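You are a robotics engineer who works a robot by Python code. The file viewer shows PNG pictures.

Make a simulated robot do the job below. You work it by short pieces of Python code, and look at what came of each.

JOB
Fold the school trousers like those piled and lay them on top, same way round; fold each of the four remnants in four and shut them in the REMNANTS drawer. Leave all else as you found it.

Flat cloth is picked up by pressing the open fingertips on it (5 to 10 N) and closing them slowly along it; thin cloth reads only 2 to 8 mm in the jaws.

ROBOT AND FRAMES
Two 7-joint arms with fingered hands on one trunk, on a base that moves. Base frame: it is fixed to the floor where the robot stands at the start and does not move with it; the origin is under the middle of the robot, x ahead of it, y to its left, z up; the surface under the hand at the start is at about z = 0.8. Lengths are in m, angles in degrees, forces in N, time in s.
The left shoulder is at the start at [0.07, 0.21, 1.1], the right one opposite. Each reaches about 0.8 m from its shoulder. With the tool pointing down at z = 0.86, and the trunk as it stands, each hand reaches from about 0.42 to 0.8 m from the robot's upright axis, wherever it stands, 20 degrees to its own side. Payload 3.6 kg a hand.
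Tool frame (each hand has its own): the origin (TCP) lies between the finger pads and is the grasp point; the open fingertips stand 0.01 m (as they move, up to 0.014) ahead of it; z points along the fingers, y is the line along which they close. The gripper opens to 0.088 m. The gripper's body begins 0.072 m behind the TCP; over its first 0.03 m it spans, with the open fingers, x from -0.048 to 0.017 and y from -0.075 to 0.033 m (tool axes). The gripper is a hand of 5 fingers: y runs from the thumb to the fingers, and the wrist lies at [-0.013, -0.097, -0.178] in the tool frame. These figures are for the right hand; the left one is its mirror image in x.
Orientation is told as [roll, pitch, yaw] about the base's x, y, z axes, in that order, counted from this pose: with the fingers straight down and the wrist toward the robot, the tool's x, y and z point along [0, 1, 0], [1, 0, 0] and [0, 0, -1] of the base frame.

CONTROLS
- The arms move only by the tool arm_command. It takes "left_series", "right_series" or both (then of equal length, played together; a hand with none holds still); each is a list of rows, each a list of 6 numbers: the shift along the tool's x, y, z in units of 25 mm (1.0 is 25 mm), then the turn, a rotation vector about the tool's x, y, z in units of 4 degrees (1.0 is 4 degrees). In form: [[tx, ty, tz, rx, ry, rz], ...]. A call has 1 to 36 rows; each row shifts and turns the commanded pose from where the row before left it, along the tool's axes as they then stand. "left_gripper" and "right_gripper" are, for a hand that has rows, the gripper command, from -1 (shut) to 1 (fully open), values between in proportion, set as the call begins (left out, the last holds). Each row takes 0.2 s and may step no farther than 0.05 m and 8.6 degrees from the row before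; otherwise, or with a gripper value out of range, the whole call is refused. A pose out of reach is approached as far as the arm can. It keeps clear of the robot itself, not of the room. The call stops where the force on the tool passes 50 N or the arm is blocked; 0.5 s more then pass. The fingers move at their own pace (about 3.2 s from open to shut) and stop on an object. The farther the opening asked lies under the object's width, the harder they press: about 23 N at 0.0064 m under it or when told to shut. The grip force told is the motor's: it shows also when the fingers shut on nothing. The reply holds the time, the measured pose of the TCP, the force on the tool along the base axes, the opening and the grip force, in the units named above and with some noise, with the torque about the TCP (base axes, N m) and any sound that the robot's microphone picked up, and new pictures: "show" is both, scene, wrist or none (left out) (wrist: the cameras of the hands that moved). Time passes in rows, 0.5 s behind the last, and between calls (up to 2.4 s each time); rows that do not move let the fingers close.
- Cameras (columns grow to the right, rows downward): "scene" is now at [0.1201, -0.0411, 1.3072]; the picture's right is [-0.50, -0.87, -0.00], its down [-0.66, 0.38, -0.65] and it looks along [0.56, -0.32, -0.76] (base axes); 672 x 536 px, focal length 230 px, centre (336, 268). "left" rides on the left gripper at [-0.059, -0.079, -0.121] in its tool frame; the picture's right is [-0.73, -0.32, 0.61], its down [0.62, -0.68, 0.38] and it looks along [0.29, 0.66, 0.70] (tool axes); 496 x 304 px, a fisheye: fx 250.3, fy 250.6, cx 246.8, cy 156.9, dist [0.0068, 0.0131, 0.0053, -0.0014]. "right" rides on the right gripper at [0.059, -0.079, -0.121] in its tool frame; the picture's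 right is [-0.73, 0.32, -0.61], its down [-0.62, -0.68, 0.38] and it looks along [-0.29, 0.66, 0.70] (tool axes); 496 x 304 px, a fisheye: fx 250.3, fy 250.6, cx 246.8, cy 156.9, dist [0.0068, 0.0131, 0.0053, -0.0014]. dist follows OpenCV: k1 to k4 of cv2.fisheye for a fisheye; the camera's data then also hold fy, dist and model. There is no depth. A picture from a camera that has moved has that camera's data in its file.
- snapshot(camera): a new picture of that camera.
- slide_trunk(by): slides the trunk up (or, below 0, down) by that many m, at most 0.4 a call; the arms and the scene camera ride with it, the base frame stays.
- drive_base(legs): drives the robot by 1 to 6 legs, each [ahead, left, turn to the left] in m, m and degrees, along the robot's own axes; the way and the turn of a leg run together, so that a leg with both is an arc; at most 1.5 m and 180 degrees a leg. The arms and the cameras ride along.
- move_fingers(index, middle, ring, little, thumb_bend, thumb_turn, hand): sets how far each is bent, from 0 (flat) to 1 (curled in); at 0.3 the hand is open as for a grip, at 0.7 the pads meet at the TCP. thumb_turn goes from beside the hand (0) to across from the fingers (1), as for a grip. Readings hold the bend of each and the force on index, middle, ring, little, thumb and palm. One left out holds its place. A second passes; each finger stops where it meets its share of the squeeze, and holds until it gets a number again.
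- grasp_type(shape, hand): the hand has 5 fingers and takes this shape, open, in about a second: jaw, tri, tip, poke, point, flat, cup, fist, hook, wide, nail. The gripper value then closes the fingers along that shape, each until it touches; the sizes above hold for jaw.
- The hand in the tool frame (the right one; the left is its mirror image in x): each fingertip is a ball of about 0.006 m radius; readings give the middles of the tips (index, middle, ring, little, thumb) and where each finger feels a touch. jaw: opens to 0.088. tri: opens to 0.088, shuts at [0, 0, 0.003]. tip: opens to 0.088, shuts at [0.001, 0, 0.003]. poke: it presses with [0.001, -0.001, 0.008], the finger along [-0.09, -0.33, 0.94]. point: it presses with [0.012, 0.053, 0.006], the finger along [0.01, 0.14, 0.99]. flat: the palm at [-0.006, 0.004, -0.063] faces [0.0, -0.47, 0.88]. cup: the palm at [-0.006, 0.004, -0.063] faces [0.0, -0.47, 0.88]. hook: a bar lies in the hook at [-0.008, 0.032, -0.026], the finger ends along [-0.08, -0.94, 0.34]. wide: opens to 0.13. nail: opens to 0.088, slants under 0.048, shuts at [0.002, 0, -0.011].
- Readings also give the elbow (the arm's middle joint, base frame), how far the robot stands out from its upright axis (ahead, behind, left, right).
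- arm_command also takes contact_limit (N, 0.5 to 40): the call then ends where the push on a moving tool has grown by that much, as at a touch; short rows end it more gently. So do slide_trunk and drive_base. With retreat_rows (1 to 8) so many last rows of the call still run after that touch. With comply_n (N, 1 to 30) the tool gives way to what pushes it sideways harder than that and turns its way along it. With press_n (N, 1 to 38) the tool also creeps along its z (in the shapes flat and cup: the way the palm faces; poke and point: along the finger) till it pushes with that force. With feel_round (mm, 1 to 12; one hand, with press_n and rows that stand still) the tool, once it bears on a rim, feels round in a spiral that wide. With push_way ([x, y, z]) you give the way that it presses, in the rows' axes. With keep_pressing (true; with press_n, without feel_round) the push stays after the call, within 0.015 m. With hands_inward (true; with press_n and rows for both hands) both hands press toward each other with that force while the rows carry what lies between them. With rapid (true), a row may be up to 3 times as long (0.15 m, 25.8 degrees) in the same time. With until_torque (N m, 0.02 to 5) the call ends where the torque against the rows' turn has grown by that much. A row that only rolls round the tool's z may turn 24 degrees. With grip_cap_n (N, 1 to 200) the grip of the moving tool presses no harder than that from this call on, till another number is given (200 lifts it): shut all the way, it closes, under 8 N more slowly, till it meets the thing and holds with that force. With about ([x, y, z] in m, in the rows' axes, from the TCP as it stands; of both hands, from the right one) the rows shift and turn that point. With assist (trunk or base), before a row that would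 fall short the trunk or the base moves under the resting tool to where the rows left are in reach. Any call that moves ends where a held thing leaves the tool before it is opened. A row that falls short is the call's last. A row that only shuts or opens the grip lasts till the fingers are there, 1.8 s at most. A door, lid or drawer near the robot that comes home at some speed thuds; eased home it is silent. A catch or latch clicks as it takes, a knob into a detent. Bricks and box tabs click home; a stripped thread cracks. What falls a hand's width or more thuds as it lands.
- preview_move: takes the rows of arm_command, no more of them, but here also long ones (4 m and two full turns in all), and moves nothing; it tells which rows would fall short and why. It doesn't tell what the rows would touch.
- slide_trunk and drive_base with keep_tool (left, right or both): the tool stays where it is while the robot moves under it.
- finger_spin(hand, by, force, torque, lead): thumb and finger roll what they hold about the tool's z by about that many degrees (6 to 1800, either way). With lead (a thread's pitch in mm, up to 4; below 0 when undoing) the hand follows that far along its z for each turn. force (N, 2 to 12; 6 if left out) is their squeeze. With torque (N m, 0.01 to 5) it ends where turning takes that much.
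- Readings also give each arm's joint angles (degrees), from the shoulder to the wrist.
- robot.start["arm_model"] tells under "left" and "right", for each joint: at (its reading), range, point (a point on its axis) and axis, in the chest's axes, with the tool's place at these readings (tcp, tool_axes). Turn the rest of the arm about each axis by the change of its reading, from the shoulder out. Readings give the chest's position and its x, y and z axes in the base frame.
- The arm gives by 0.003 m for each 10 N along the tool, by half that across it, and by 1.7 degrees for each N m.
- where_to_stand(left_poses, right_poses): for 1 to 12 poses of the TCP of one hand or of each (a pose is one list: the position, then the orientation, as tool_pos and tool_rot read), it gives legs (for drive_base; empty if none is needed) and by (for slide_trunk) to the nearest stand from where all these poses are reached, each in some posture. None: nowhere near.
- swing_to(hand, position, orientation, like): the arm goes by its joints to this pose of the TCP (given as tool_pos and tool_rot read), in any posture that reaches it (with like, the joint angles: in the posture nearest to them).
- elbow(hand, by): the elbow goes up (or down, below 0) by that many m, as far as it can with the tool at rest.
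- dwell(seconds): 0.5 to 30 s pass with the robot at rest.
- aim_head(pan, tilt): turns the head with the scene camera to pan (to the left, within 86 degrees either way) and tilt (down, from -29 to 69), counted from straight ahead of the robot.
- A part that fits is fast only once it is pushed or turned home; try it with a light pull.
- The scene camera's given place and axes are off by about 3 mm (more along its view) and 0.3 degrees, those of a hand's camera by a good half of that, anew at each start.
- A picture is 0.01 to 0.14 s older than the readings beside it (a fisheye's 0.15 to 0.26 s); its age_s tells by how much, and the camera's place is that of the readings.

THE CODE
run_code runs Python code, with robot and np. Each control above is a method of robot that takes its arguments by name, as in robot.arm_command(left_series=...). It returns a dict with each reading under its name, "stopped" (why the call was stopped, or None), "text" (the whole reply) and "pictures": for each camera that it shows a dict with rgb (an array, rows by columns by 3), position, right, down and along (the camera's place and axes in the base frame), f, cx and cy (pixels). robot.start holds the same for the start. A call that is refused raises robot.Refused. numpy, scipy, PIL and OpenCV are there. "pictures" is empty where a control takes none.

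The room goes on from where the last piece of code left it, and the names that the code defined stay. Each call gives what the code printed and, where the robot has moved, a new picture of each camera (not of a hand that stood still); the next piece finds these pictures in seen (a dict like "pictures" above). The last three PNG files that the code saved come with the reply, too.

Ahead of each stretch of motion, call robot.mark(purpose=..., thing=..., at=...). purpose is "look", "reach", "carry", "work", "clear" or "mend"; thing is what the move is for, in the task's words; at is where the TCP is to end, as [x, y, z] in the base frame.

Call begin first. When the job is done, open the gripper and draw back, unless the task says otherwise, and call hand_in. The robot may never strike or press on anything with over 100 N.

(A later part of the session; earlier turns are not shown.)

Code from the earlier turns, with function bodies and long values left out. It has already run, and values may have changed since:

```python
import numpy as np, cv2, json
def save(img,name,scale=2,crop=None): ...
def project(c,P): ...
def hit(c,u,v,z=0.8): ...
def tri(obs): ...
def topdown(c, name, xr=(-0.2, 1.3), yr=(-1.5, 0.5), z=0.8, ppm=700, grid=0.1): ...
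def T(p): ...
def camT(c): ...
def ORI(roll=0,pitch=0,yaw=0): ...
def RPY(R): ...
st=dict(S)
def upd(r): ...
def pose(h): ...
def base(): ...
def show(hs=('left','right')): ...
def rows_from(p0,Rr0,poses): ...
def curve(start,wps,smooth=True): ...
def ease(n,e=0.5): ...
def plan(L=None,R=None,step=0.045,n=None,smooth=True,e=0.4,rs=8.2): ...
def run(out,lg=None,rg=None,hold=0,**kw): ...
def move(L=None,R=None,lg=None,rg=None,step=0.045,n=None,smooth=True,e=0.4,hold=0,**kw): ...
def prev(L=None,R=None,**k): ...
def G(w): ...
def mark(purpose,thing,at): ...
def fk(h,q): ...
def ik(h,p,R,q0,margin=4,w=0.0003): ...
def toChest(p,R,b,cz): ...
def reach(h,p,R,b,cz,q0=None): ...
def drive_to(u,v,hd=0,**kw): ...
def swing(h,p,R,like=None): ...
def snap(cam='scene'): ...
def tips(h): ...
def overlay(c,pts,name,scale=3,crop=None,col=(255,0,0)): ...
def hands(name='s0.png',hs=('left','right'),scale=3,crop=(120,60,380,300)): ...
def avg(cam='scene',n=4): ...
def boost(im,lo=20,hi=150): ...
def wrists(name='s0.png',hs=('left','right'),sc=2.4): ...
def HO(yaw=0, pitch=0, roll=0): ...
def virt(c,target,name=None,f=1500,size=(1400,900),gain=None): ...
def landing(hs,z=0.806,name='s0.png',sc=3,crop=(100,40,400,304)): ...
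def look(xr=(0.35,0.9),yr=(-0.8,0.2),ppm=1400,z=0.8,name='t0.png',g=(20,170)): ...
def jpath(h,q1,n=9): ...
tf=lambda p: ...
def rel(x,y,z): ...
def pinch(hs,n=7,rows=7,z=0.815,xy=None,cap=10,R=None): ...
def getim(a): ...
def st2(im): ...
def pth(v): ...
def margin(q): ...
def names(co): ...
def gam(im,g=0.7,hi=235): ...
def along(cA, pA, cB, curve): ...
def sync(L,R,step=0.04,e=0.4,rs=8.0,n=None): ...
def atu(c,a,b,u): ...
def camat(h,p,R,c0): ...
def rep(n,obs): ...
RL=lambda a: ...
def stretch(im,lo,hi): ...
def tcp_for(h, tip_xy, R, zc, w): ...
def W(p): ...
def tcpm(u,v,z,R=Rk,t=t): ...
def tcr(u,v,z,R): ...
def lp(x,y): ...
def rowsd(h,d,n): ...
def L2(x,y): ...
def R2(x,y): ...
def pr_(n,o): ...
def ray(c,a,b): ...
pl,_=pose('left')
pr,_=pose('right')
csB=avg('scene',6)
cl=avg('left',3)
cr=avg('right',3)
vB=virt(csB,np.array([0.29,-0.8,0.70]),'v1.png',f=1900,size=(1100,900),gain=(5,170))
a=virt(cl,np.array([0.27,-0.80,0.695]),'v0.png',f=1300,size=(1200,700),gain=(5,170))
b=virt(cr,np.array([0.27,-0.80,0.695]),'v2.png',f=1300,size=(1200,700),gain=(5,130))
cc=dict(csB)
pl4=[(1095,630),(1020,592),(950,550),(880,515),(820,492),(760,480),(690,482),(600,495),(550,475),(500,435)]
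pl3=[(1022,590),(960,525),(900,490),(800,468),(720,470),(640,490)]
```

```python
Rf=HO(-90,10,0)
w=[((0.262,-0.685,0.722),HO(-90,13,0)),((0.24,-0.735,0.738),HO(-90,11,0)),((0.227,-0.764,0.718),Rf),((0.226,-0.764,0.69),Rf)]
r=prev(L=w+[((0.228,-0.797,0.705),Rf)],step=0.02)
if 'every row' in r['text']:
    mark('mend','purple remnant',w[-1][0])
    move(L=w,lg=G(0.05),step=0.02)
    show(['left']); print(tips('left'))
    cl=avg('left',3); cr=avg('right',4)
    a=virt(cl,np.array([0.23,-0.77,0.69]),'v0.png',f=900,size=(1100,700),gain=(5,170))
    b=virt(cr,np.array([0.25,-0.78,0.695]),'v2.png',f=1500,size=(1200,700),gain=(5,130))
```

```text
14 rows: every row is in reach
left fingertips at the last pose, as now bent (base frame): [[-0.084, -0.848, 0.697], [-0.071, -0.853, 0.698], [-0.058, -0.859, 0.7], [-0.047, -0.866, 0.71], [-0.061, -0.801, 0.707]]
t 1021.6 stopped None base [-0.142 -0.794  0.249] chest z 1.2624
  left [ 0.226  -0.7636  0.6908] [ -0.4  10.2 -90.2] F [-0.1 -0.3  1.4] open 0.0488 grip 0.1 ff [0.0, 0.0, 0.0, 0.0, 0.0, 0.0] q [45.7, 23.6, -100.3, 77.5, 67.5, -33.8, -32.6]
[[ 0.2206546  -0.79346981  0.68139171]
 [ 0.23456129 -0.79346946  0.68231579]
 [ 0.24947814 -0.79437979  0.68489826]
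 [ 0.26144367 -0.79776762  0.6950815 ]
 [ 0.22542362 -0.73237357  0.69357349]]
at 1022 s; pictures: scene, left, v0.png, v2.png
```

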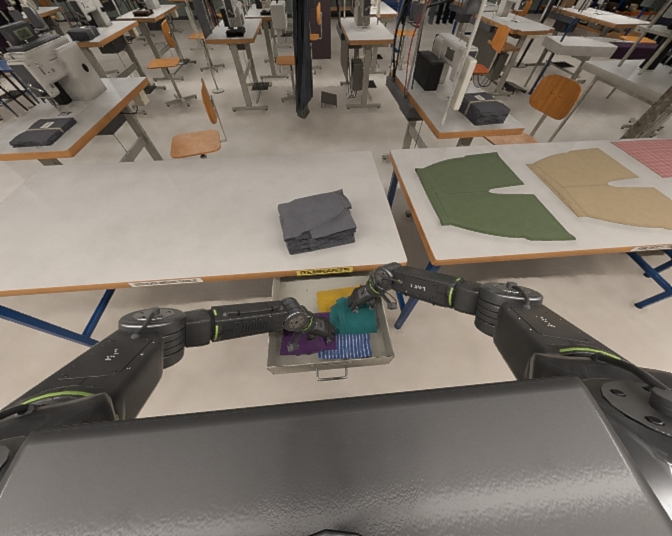

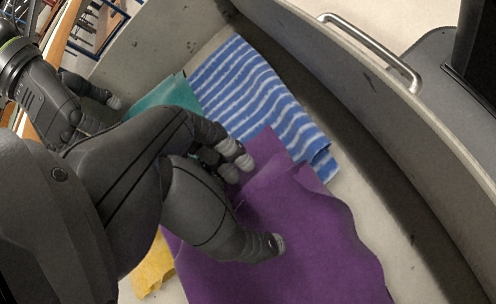

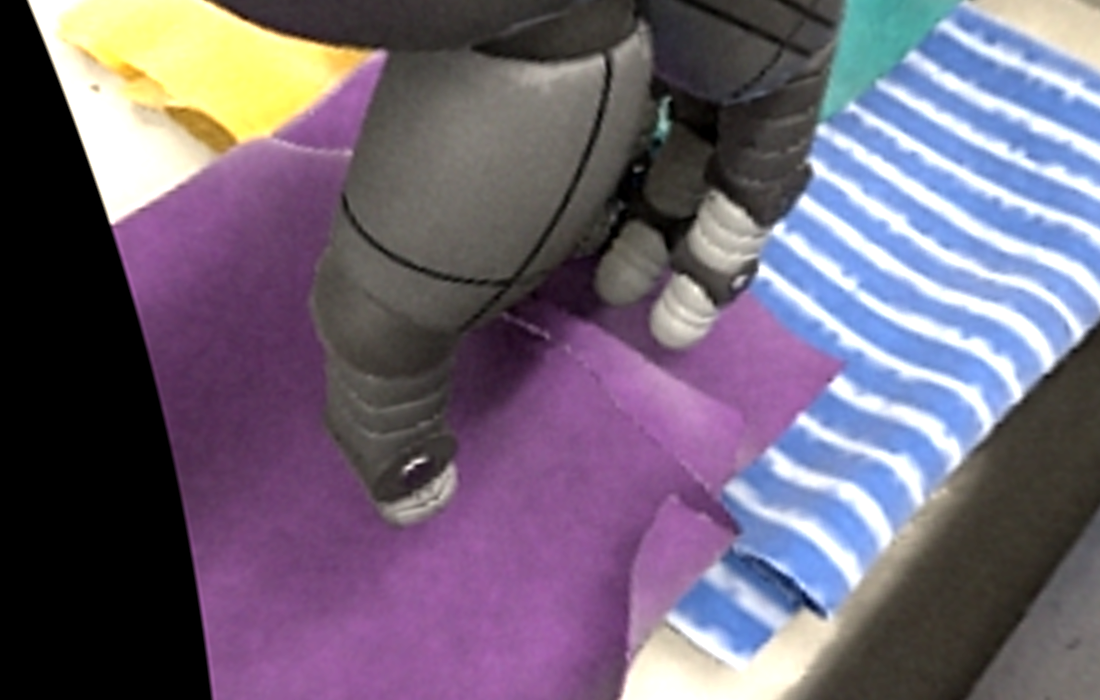

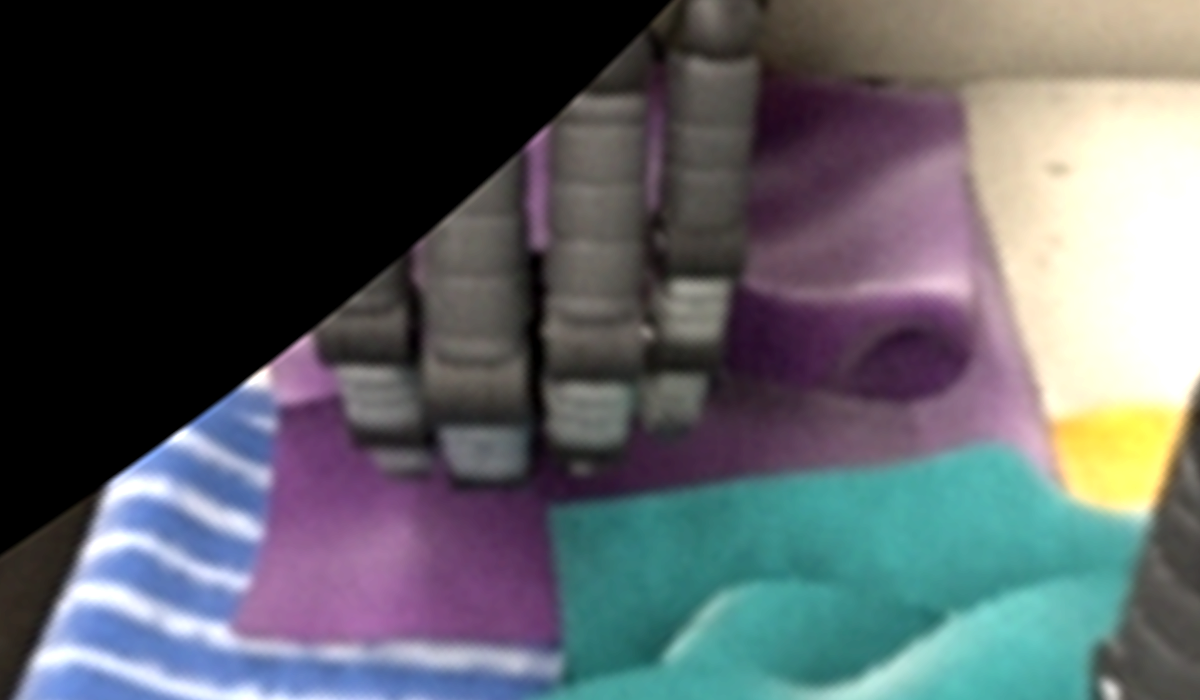

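```python
move(L=[((0.226,-0.752,0.69),Rf)],lg=-1,n=8,hold=4,grip_cap_n=9)
show(['left']); print(st['left_fingertips'])
cl=avg('left',3)
a=virt(cl,np.array([0.23,-0.77,0.69]),'v0.png',f=900,size=(1100,700),gain=(5,170))
if st['left_grasp_force']>6:
    mark('mend','purple remnant',(0.228,-0.795,0.705))
    move(L=[((0.227,-0.774,0.703),Rf)],step=0.008)
    show(['left'])
    cl=avg('left',3); csB=avg('scene',6)
    a=virt(cl,np.array([0.23,-0.76,0.69]),'v1.png',f=700,size=(1100,800),gain=(5,170))
    cc=dict(csB); cc['rgb']=boost(csB['rgb'],5,150); topdown(cc,'t0.png',xr=(0.13,0.46),yr=(-1.0,-0.6),z=0.69,ppm=2800)
```

```text
t 1024.2 stopped None base [-0.142 -0.794  0.249] chest z 1.2624
  left [ 0.2262 -0.7524  0.6893] [  0.1  10.2 -90.1] F [-0.8 -1.   1.3] open 0.0 grip 8.8 ff [0.1, 0.1, 0.0, 0.0, 0.0, 0.1] q [45.5, 25.2, -100.3, 78.3, 67.5, -33.0, -33.5]
[[-0.006, 0.0019, 0.0036], [0.0086, 0.0022, 0.0052], [0.0233, -0.0005, 0.0007], [0.0366, -0.0003, -0.0102], [0.0005, -0.0081, 0.0039]]
t 1025.7 stopped None base [-0.142 -0.794  0.249] chest z 1.2624
  left [ 0.2268 -0.7741  0.7035] [  0.    9.7 -90.1] F [-0.2  0.2  0.9] open 0.0 grip 8.8 ff [0.0, 0.1, 0.0, 0.0, 0.1, 0.0] q [46.3, 23.6, -99.5, 80.1, 65.2, -35.2, -29.6]
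at 1026 s; pictures: scene, left, v0.png, v1.png, t0.png
```

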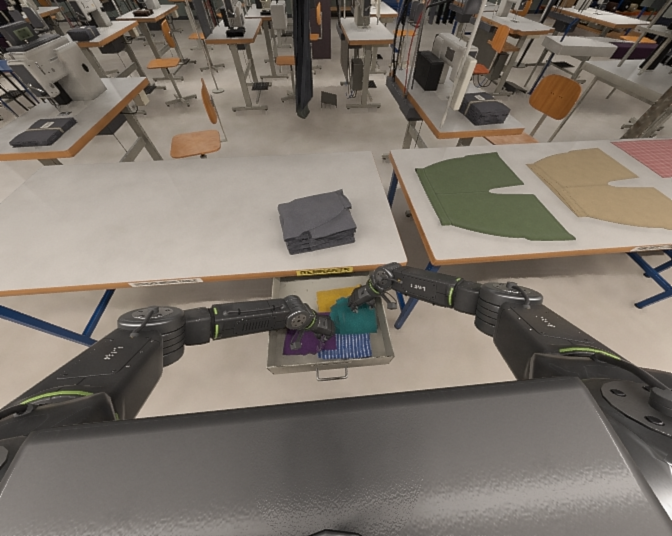

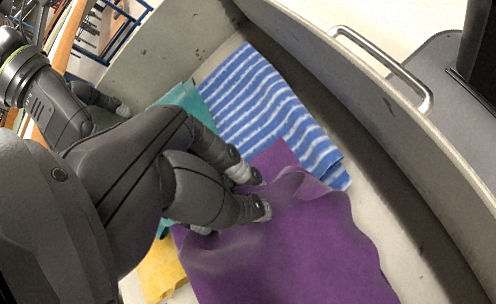

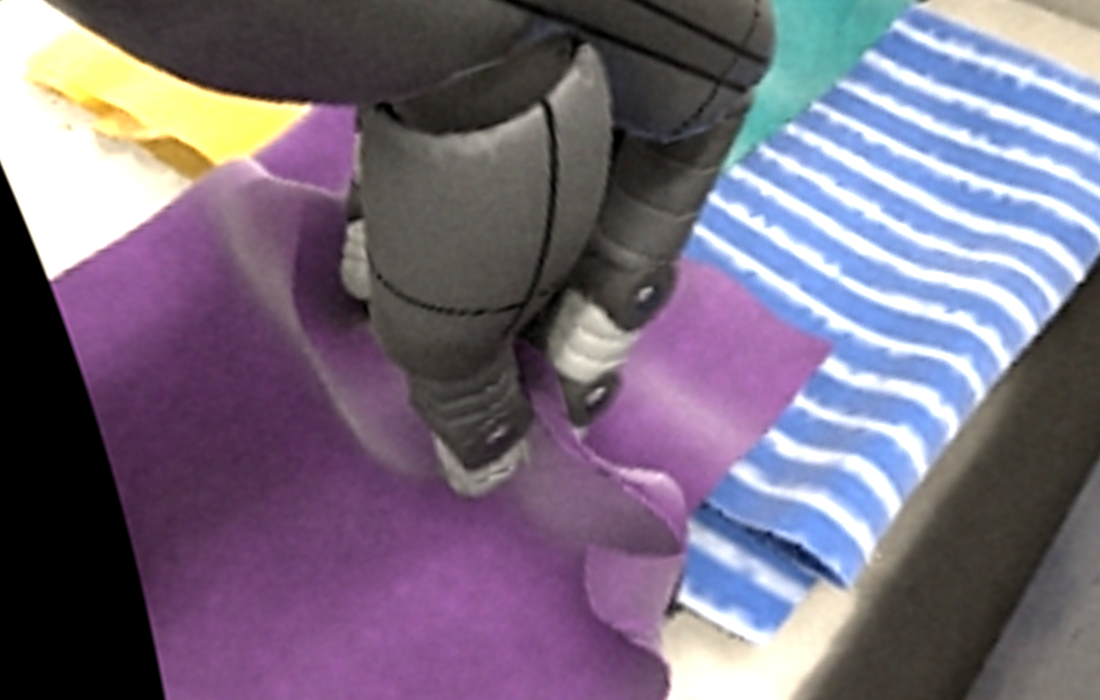

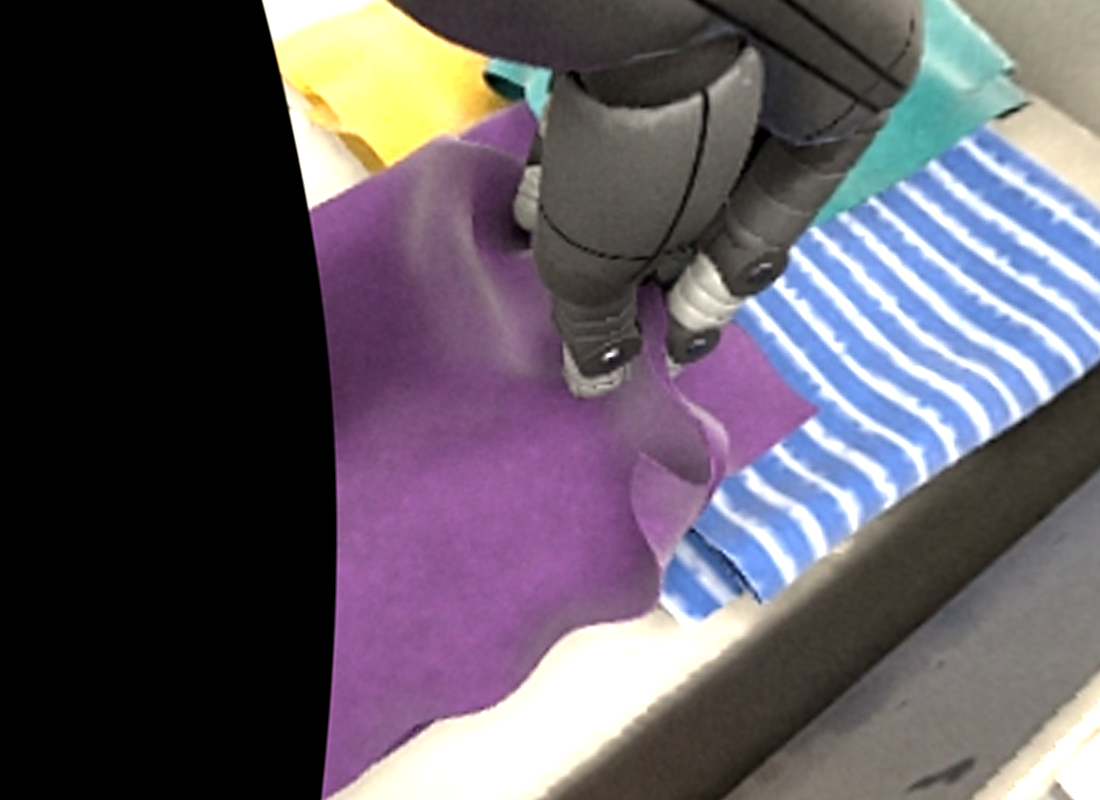

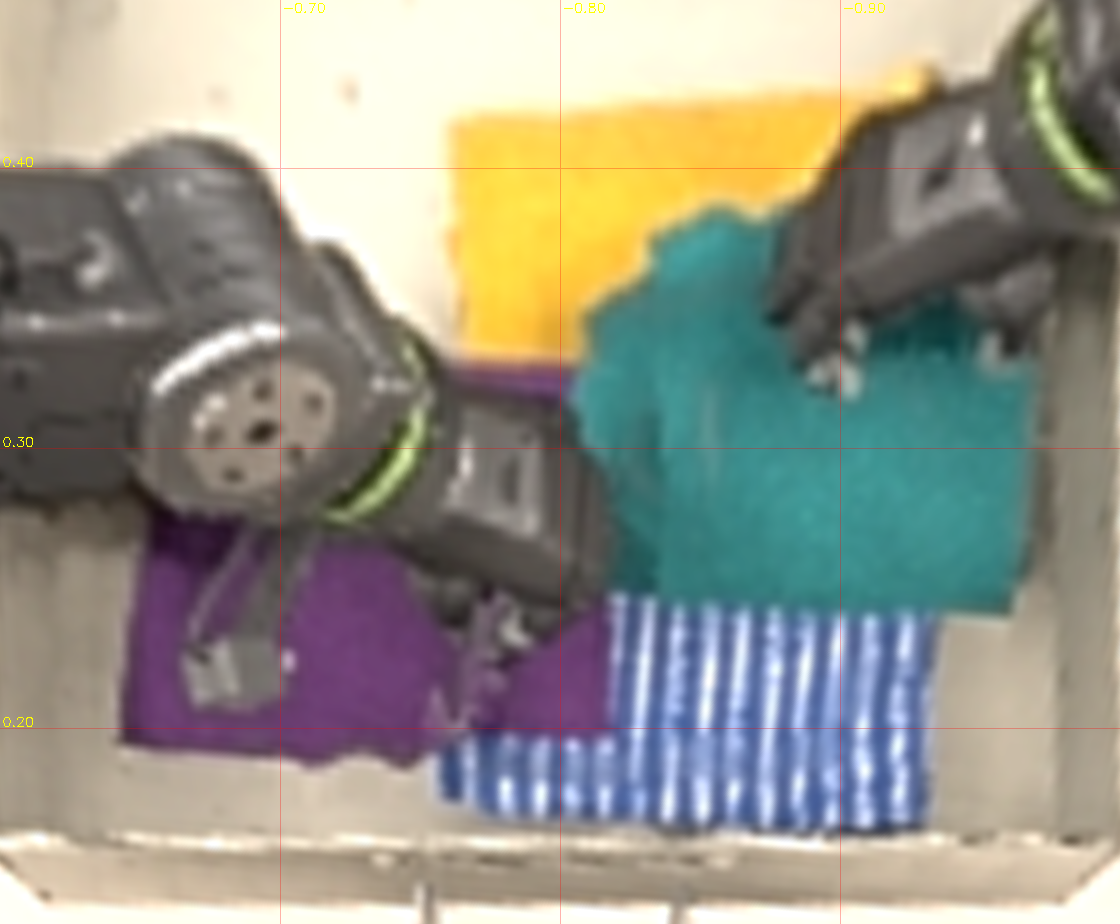

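```python
Rg=HO(-97,12,0)
w=[((0.229,-0.799,0.703),Rg)]
w2=[((0.229,-0.803,0.712),HO(-97,14,0)),((0.229,-0.798,0.735),HO(-95,14,0)),((0.222,-0.755,0.80),HO(-90,10,0))]
r=prev(L=w+w2,step=0.01)
if 'every row' in r['text']:
    move(L=w,step=0.007)
    cl=avg('left',3)
    a=virt(cl,np.array([0.24,-0.77,0.69]),'v0.png',f=700,size=(1100,800),gain=(5,170))
    mark('clear','purple remnant',w2[-1][0])
    move(L=w2[:1],lg=G(0.032),n=6)
    move(L=w2[1:],step=0.02)
    show(['left'])
    cl=avg('left',3); csB=avg('scene',6); cr=avg('right',4)
    a=virt(cl,np.array([0.26,-0.76,0.69]),'v1.png',f=1100,size=(1100,800),gain=(5,170))
    b=virt(cr,np.array([0.26,-0.78,0.695]),'v2.png',f=1500,size=(1200,700),gain=(5,130))
```

```text
20 rows: every row is in reach
left fingertips at the last pose, as now bent (base frame): [[-0.069, -0.785, 0.795], [-0.053, -0.787, 0.796], [-0.039, -0.791, 0.8], [-0.028, -0.798, 0.81], [-0.059, -0.777, 0.797]]
t 1030.8 stopped None base [-0.142 -0.794  0.249] chest z 1.262
  left [ 0.2227 -0.7548  0.8006] [  0.3  10.2 -90. ] F [-0.3 -0.2  1.1] open 0.032 grip 0.1 ff [0.0, 0.0, 0.0, 0.0, 0.0, 0.1] q [54.8, 34.2, -98.0, 102.7, 61.6, -45.4, -17.8]
at 1031 s; pictures: scene, left, v0.png, v1.png, v2.png
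```

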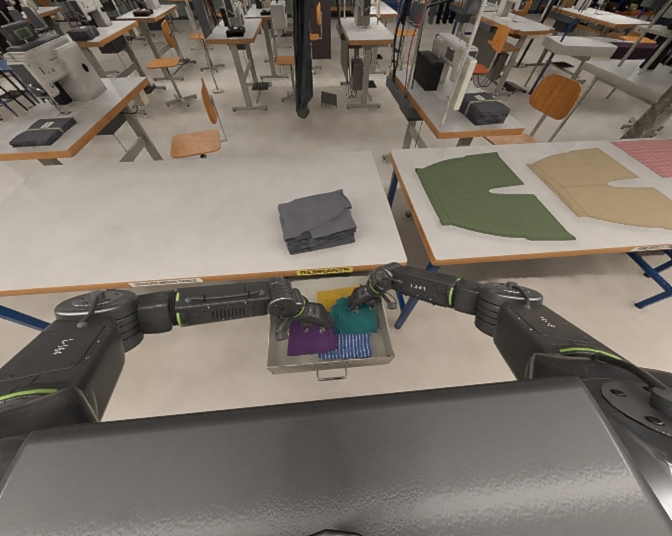

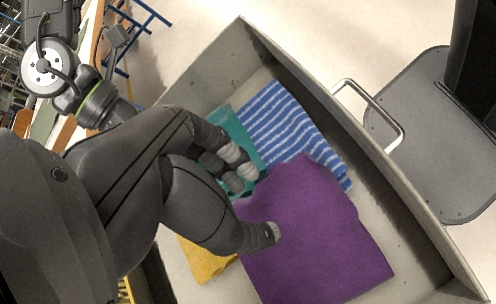

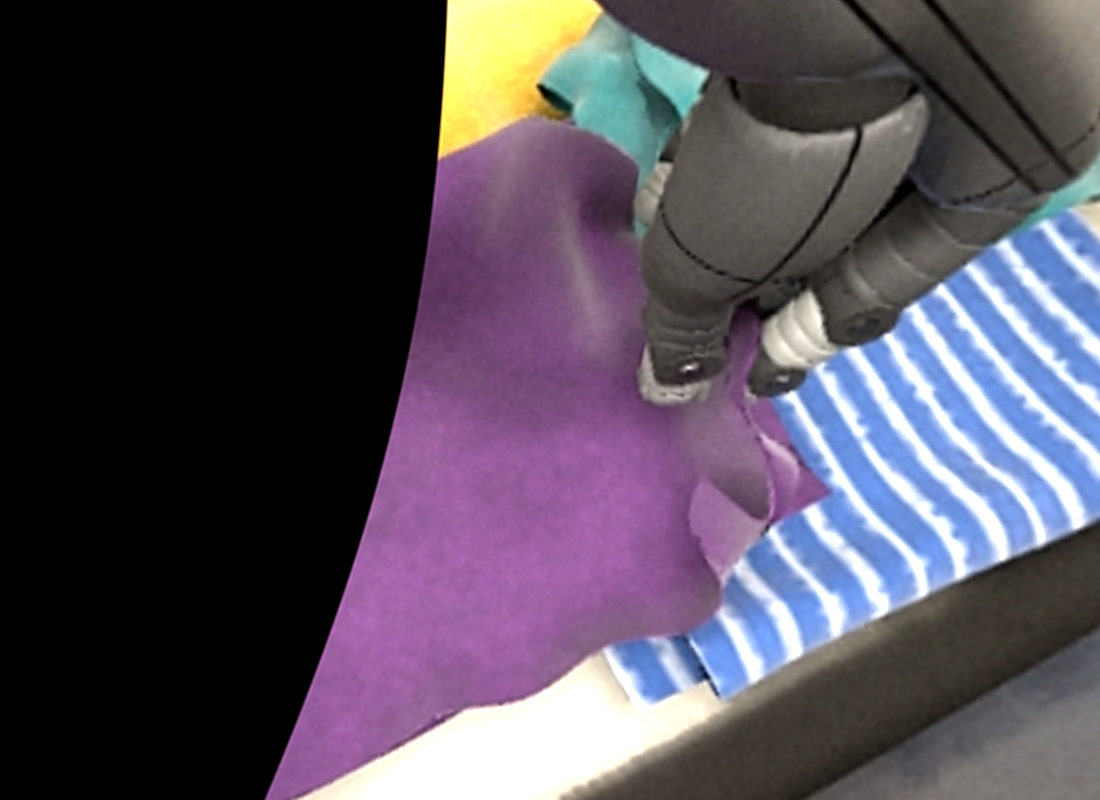

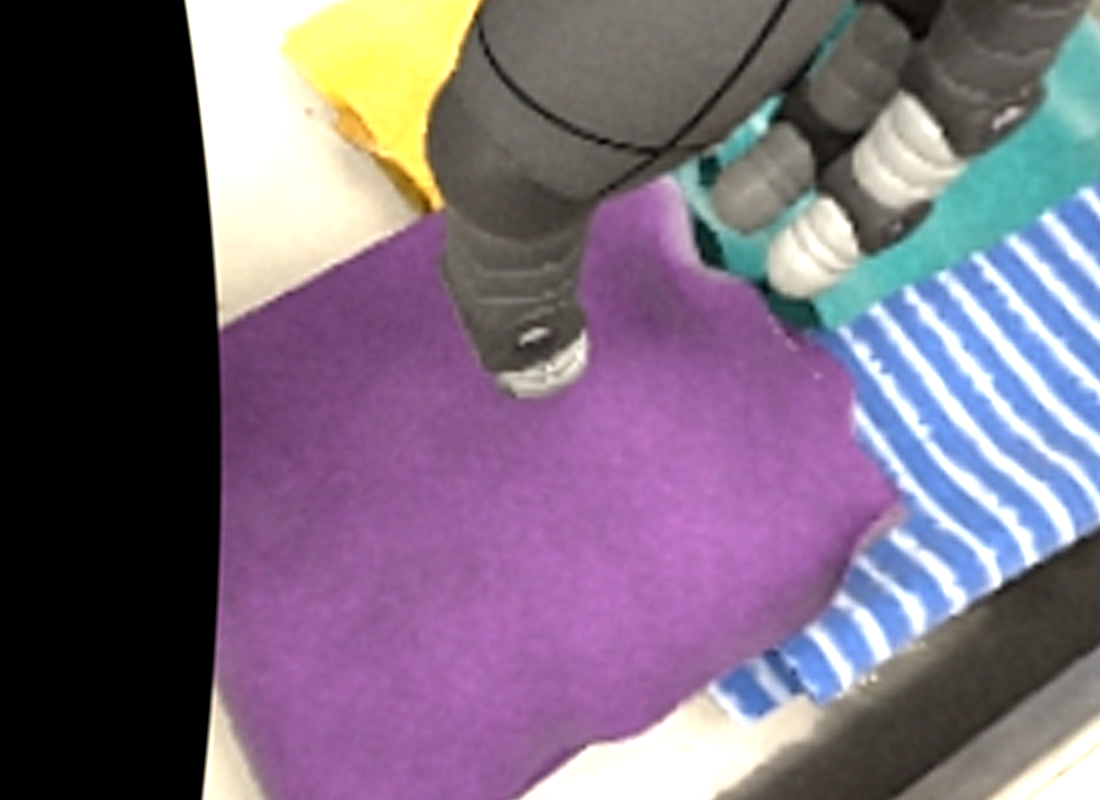

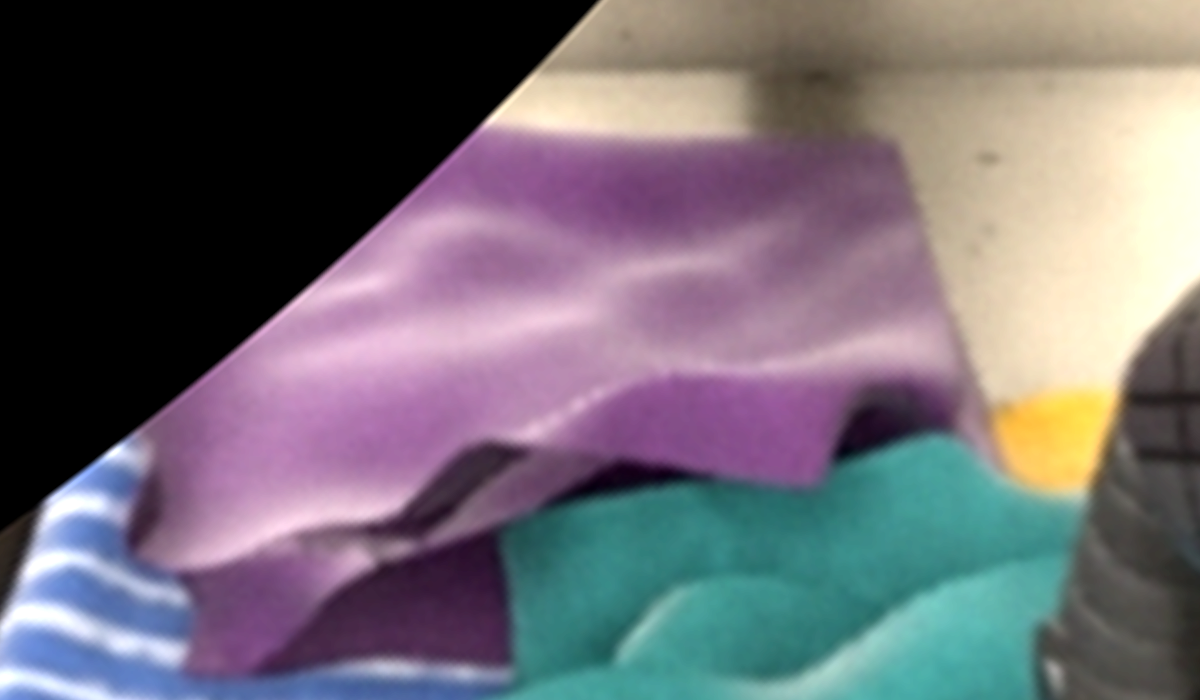

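```python
wl=[((0.215,-0.70,0.85),HO(-85,3,0)),((0.21,-0.60,0.90),HO(-75,-8,0))]
wr=[((0.314,-0.918,0.76),HO(89,11,0)),((0.30,-0.925,0.83),HO(85,5,0))]
out,ok=sync(wl,wr,0.03)
if ok:
    mark('clear','teal remnant',wr[-1][0])
    run(out); show()
    cl=avg('left',5); csB=avg('scene',8); cr=avg('right',5)
    a=virt(cl,np.array([0.29,-0.84,0.69]),'v1.png',f=2000,size=(1200,800),gain=(5,170))
    b=virt(cr,np.array([0.29,-0.85,0.69]),'v2.png',f=1100,size=(1200,800),gain=(5,130))
    cc=dict(csB); cc['rgb']=boost(csB['rgb'],5,150); topdown(cc,'t0.png',xr=(0.13,0.46),yr=(-1.0,-0.6),z=0.685,ppm=2800)
```

```text
8 rows; dist [0.222 0.235 0.25  0.269 0.289 0.309 0.328 0.344] every row is in reach
t 1033.9 stopped None base [-0.142 -0.794  0.249] chest z 1.2631
  left [ 0.2101 -0.5995  0.8997] [ -0.2  -8.  -75.2] F [-0.3  0.3 -0.2] open 0.032 grip 0.0 ff [0.0, 0.0, 0.0, 0.0, 0.0, 0.1] q [52.7, 75.5, -90.0, 121.1, 99.0, -27.4, -51.2]
  right [ 0.3007 -0.9264  0.8307] [ 0.2  5.3 85. ] F [-0.4  0.3  0.2] open 0.0392 grip 0.2 ff [0.0, 0.0, 0.0, 0.0, 0.0, 0.1] q [50.2, 46.2, -80.8, 94.5, -95.9, 48.2, 133.8]
at 1034 s; pictures: scene, right, left, v1.png, v2.png, t0.png
```

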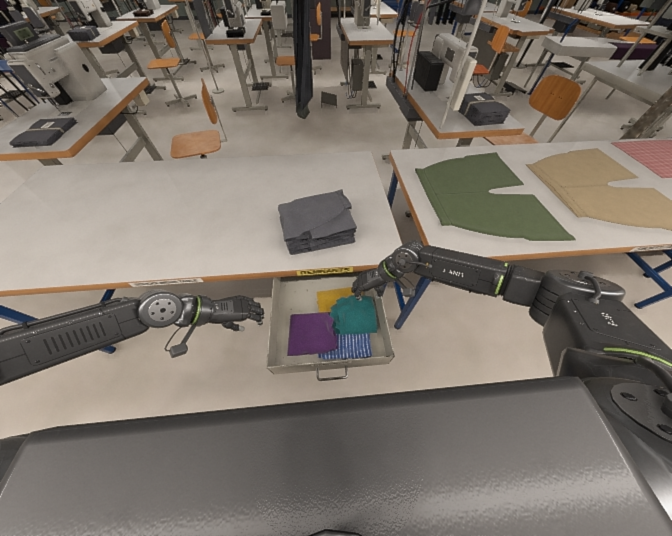

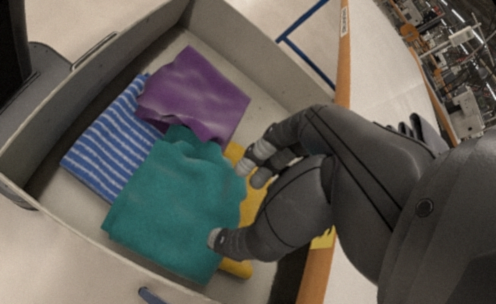

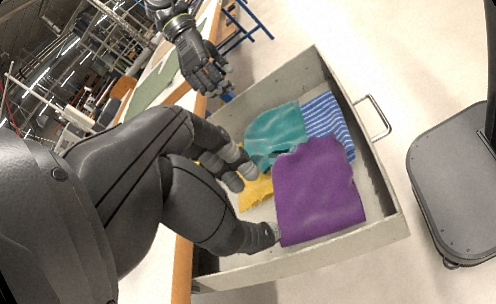

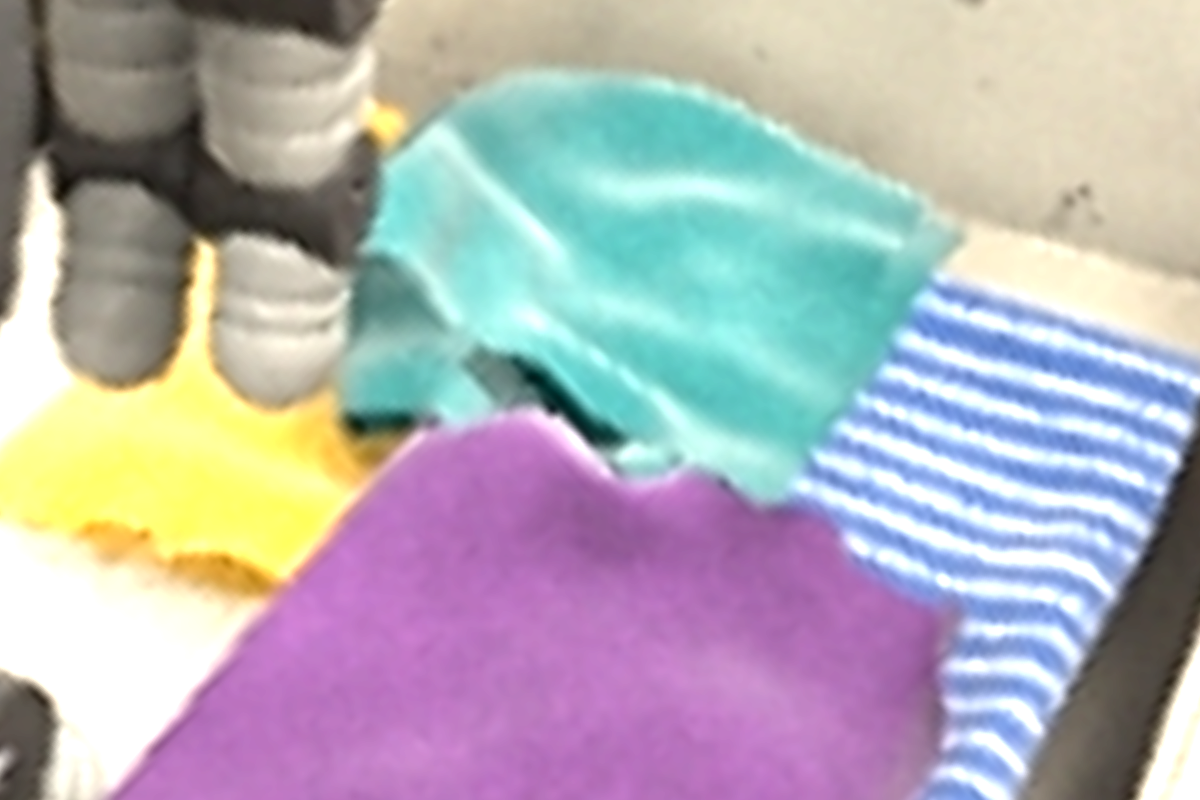

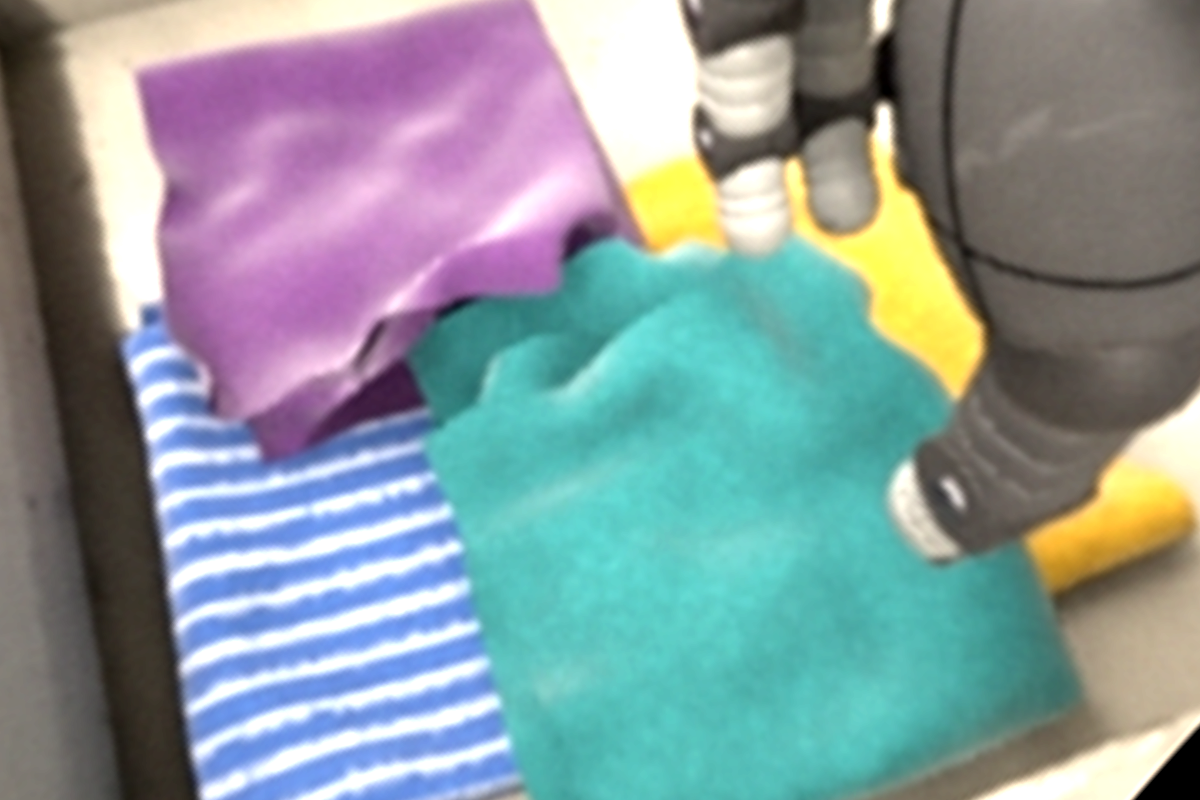

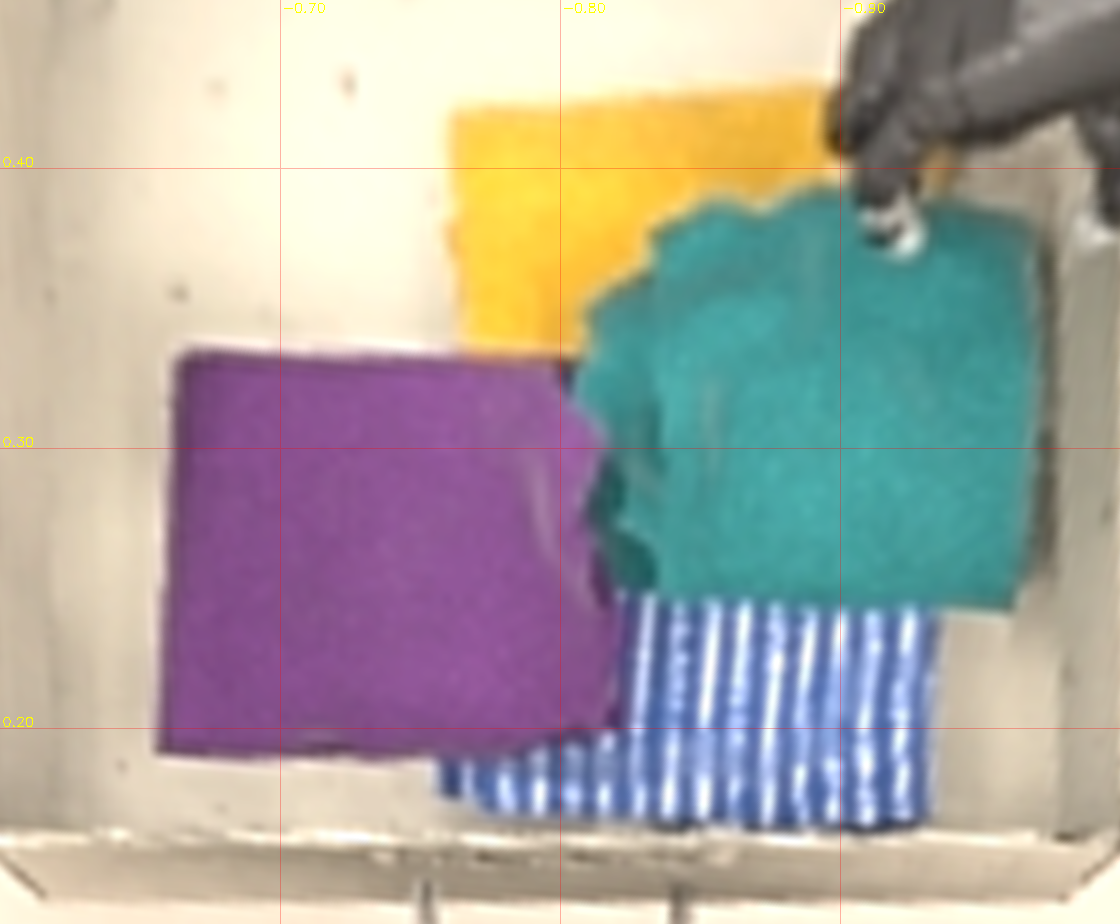

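```python
plT=[(375,252),(410,270),(450,322),(480,345),(520,352),(560,385),(600,420),(650,440),(700,470),(770,503)]
for p in [(425,437),(490,403),(560,395),(610,345),(660,305),(720,280),(790,238)]: print('L4',p,along(b,p,a,plT))
print('base far corner',tri([(a,345,412),(b,700,243)]),tri([(a,345,412),(b,660,252)]))
vH=virt(csB,np.array([0.31,-0.84,0.69]),'v0.png',f=5000,size=(1100,900),gain=(15,110))
a2=virt(cl,np.array([0.32,-0.83,0.695]),'v1.png',f=4000,size=(1100,700),gain=(5,190))
b2=virt(cr,np.array([0.32,-0.83,0.695]),'v2.png',f=2200,size=(1100,700),gain=(5,130))
```

```text
L4 (425, 437) (np.float64(10.2), array([ 0.2426, -0.8372,  0.6786]), array([770., 503.]))
L4 (490, 403) (np.float64(0.6), array([ 0.2617, -0.8359,  0.6827]), array([700., 470.]))
L4 (560, 395) (np.float64(0.4), array([ 0.2813, -0.8405,  0.6824]), array([633., 433.]))
L4 (610, 345) (np.float64(0.6), array([ 0.2983, -0.8364,  0.6938]), array([562., 386.]))
L4 (660, 305) (np.float64(0.3), array([ 0.3142, -0.8337,  0.7018]), array([497., 348.]))
L4 (720, 280) (np.float64(0.6), array([ 0.3313, -0.8354,  0.7075]), array([437., 305.]))
L4 (790, 238) (np.float64(10.7), array([ 0.3495, -0.8361,  0.7174]), array([375., 252.]))
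base far corner (array([ 0.3399795 , -0.80886944,  0.68943269]), [array([7.7, 4.3]), array([ 5.4, -4.4])]) (array([ 0.33233928, -0.80627845,  0.69131295]), [array([28.9, 15. ]), array([ 19.2, -16.4])])
at 1034 s; pictures: v0.png, v1.png, v2.png
```

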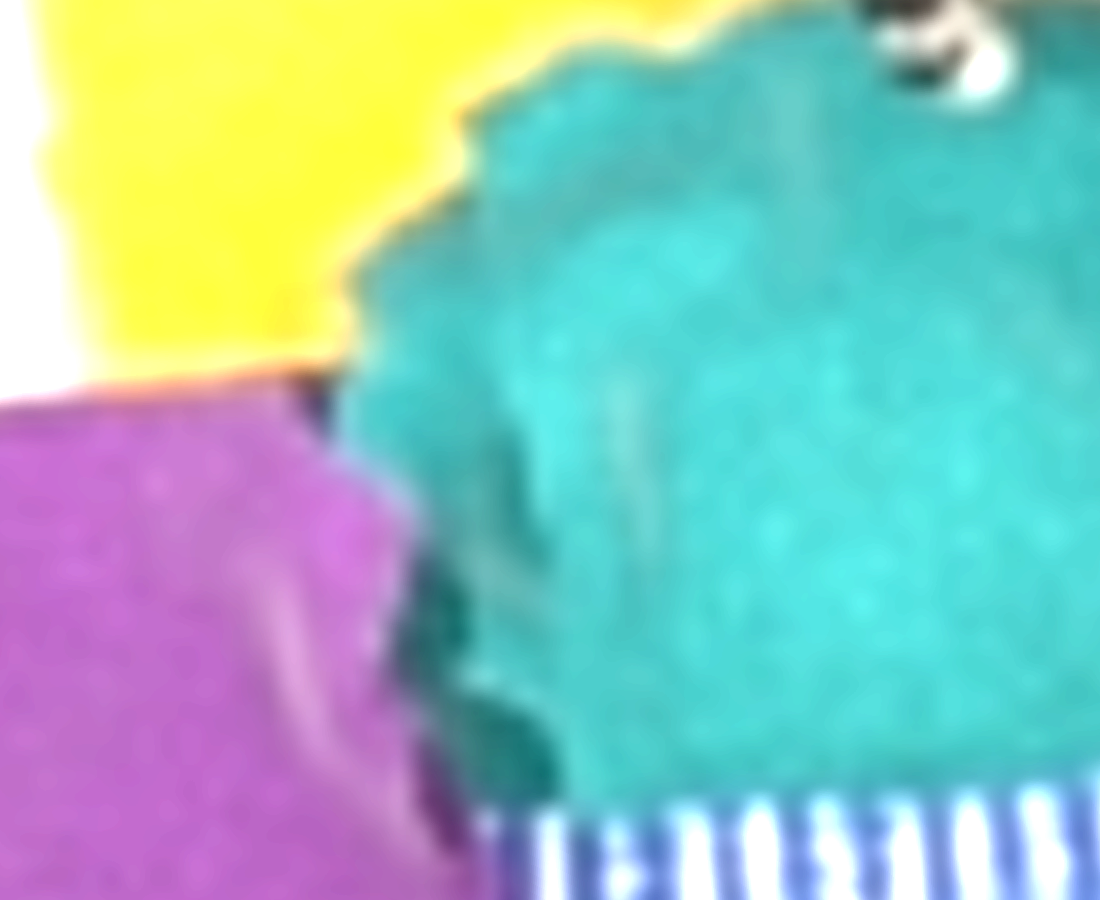

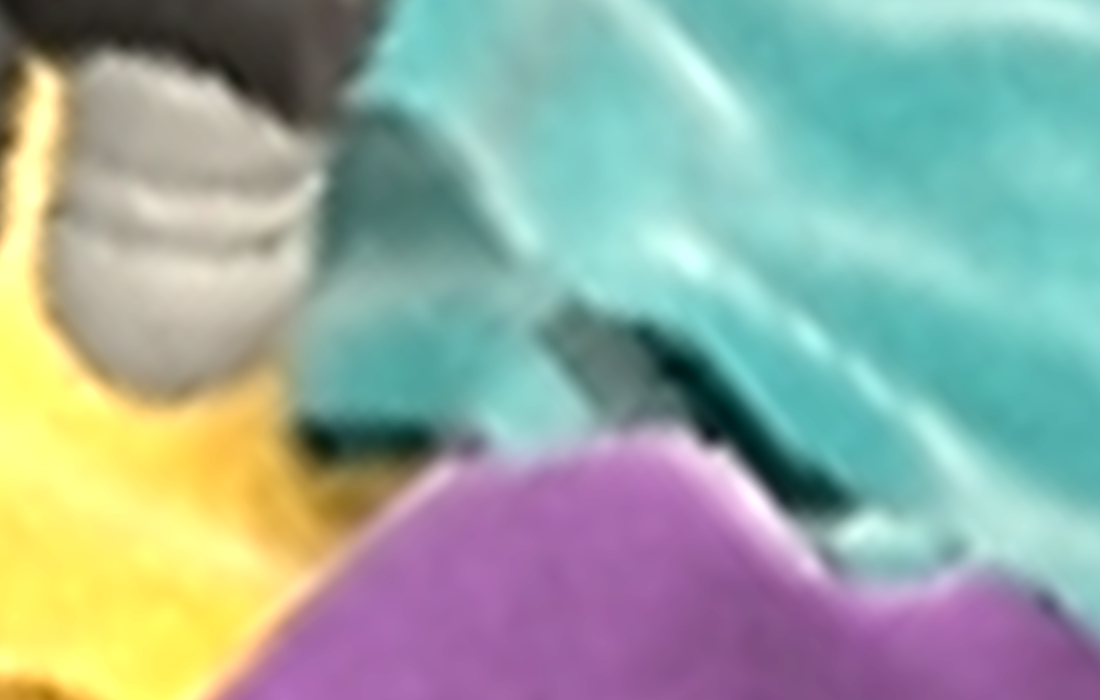

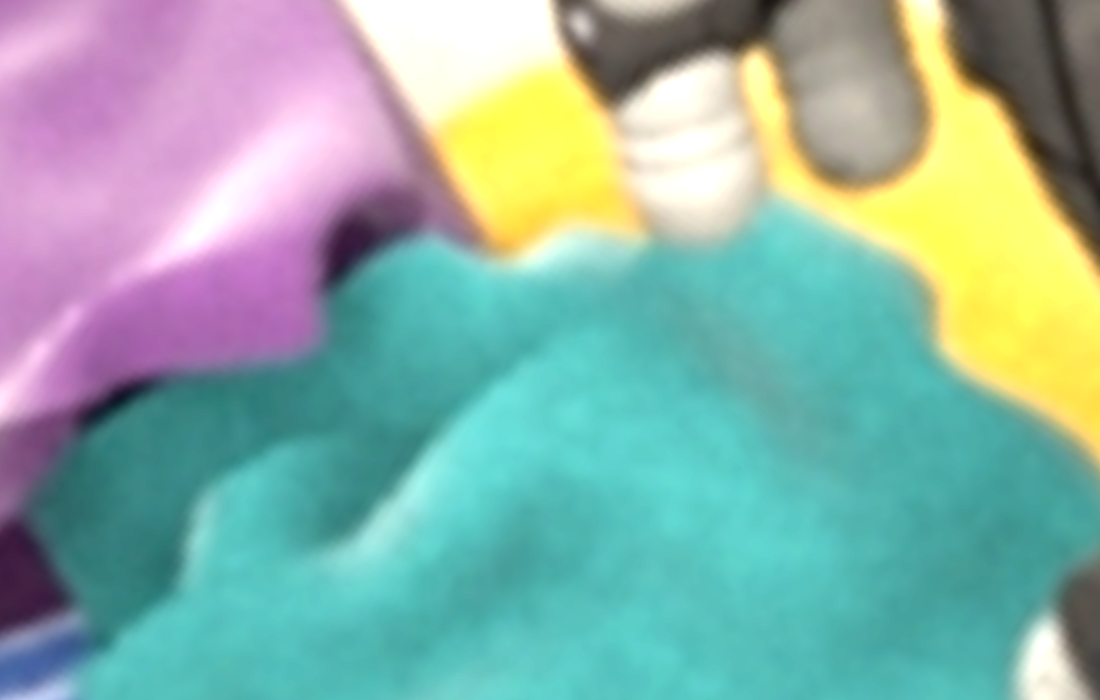

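```python
virt(csB,np.array([0.63,-0.78,0.87]),'v0.png',f=2600,size=(1200,900),gain=(10,130))
b0=base()
for cz in (1.26,1.16):
    q0=np.array(st['right_joint angles'])
    for p,Rm in [((0.2,-0.98,0.83),HO(70,-15,0)),((0.10,-0.95,0.76),HO(55,-35,0)),((0.115,-0.89,0.71),HO(45,-45,0)),((0.3,-0.89,0.71),HO(30,-45,0)),((0.455,-0.89,0.71),HO(20,-48,0))]:
        q,e,el=reach('right',p,Rm,b0,cz,q0); q0=q; print(cz,p,q,e,el,'wrist',np.round(np.array(p)+Rm@[-0.013,-0.097,-0.178],3))
```

```text
1.26 (0.2, -0.98, 0.83) [ 20.  69. -67. 111. -67.  20. 105.] 0.0 [ 0.13 -0.49  1.14] wrist [ 0.164 -1.116  0.977]
1.26 (0.1, -0.95, 0.76) [  16.   62.  -96.   99. -124.  -39.  156.] 0.0 [ 0.11 -0.47  1.1 ] wrist [ 0.007 -1.106  0.85 ]
1.26 (0.115, -0.89, 0.71) [   7.   42.  -91.   79. -121.  -54.  153.] 0.0 [ 0.1  -0.39  1.02] wrist [-0.013 -1.037  0.767]
1.26 (0.3, -0.89, 0.71) [  18.   31.  -81.   64. -109.  -45.  157.] 0.0 [ 0.16 -0.34  1.  ] wrist [ 0.138 -0.998  0.767]
1.26 (0.455, -0.89, 0.71) [ 37.  10. -97.  28. -90. -47. 168.] 0.0164 [ 0.25 -0.23  1.01] wrist [ 0.274 -0.97   0.757]
1.16 (0.2, -0.98, 0.83) [ 42.  82. -79. 126. -73.  21. 124.] 0.0 [ 0.12 -0.51  1.11] wrist [ 0.164 -1.116  0.977]
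1.16 (0.1, -0.95, 0.76) [  23.   77. -100.  123. -114.  -33.  146.] 0.0 [ 0.1  -0.5   1.07] wrist [ 0.007 -1.106  0.85 ]
1.16 (0.115, -0.89, 0.71) [  13.   57.  -96.  108. -108.  -49.  137.] 0.0 [ 0.11 -0.45  0.97] wrist [-0.013 -1.037  0.767]
1.16 (0.3, -0.89, 0.71) [ 24.  45. -84.  95. -86. -41. 133.] 0.0 [ 0.17 -0.41  0.95] wrist [ 0.138 -0.998  0.767]
1.16 (0.455, -0.89, 0.71) [ 35.  28. -80.  66. -84. -37. 143.] 0.0 [ 0.24 -0.33  0.93] wrist [ 0.274 -0.97   0.757]
at 1034 s; pictures: v0.png
```

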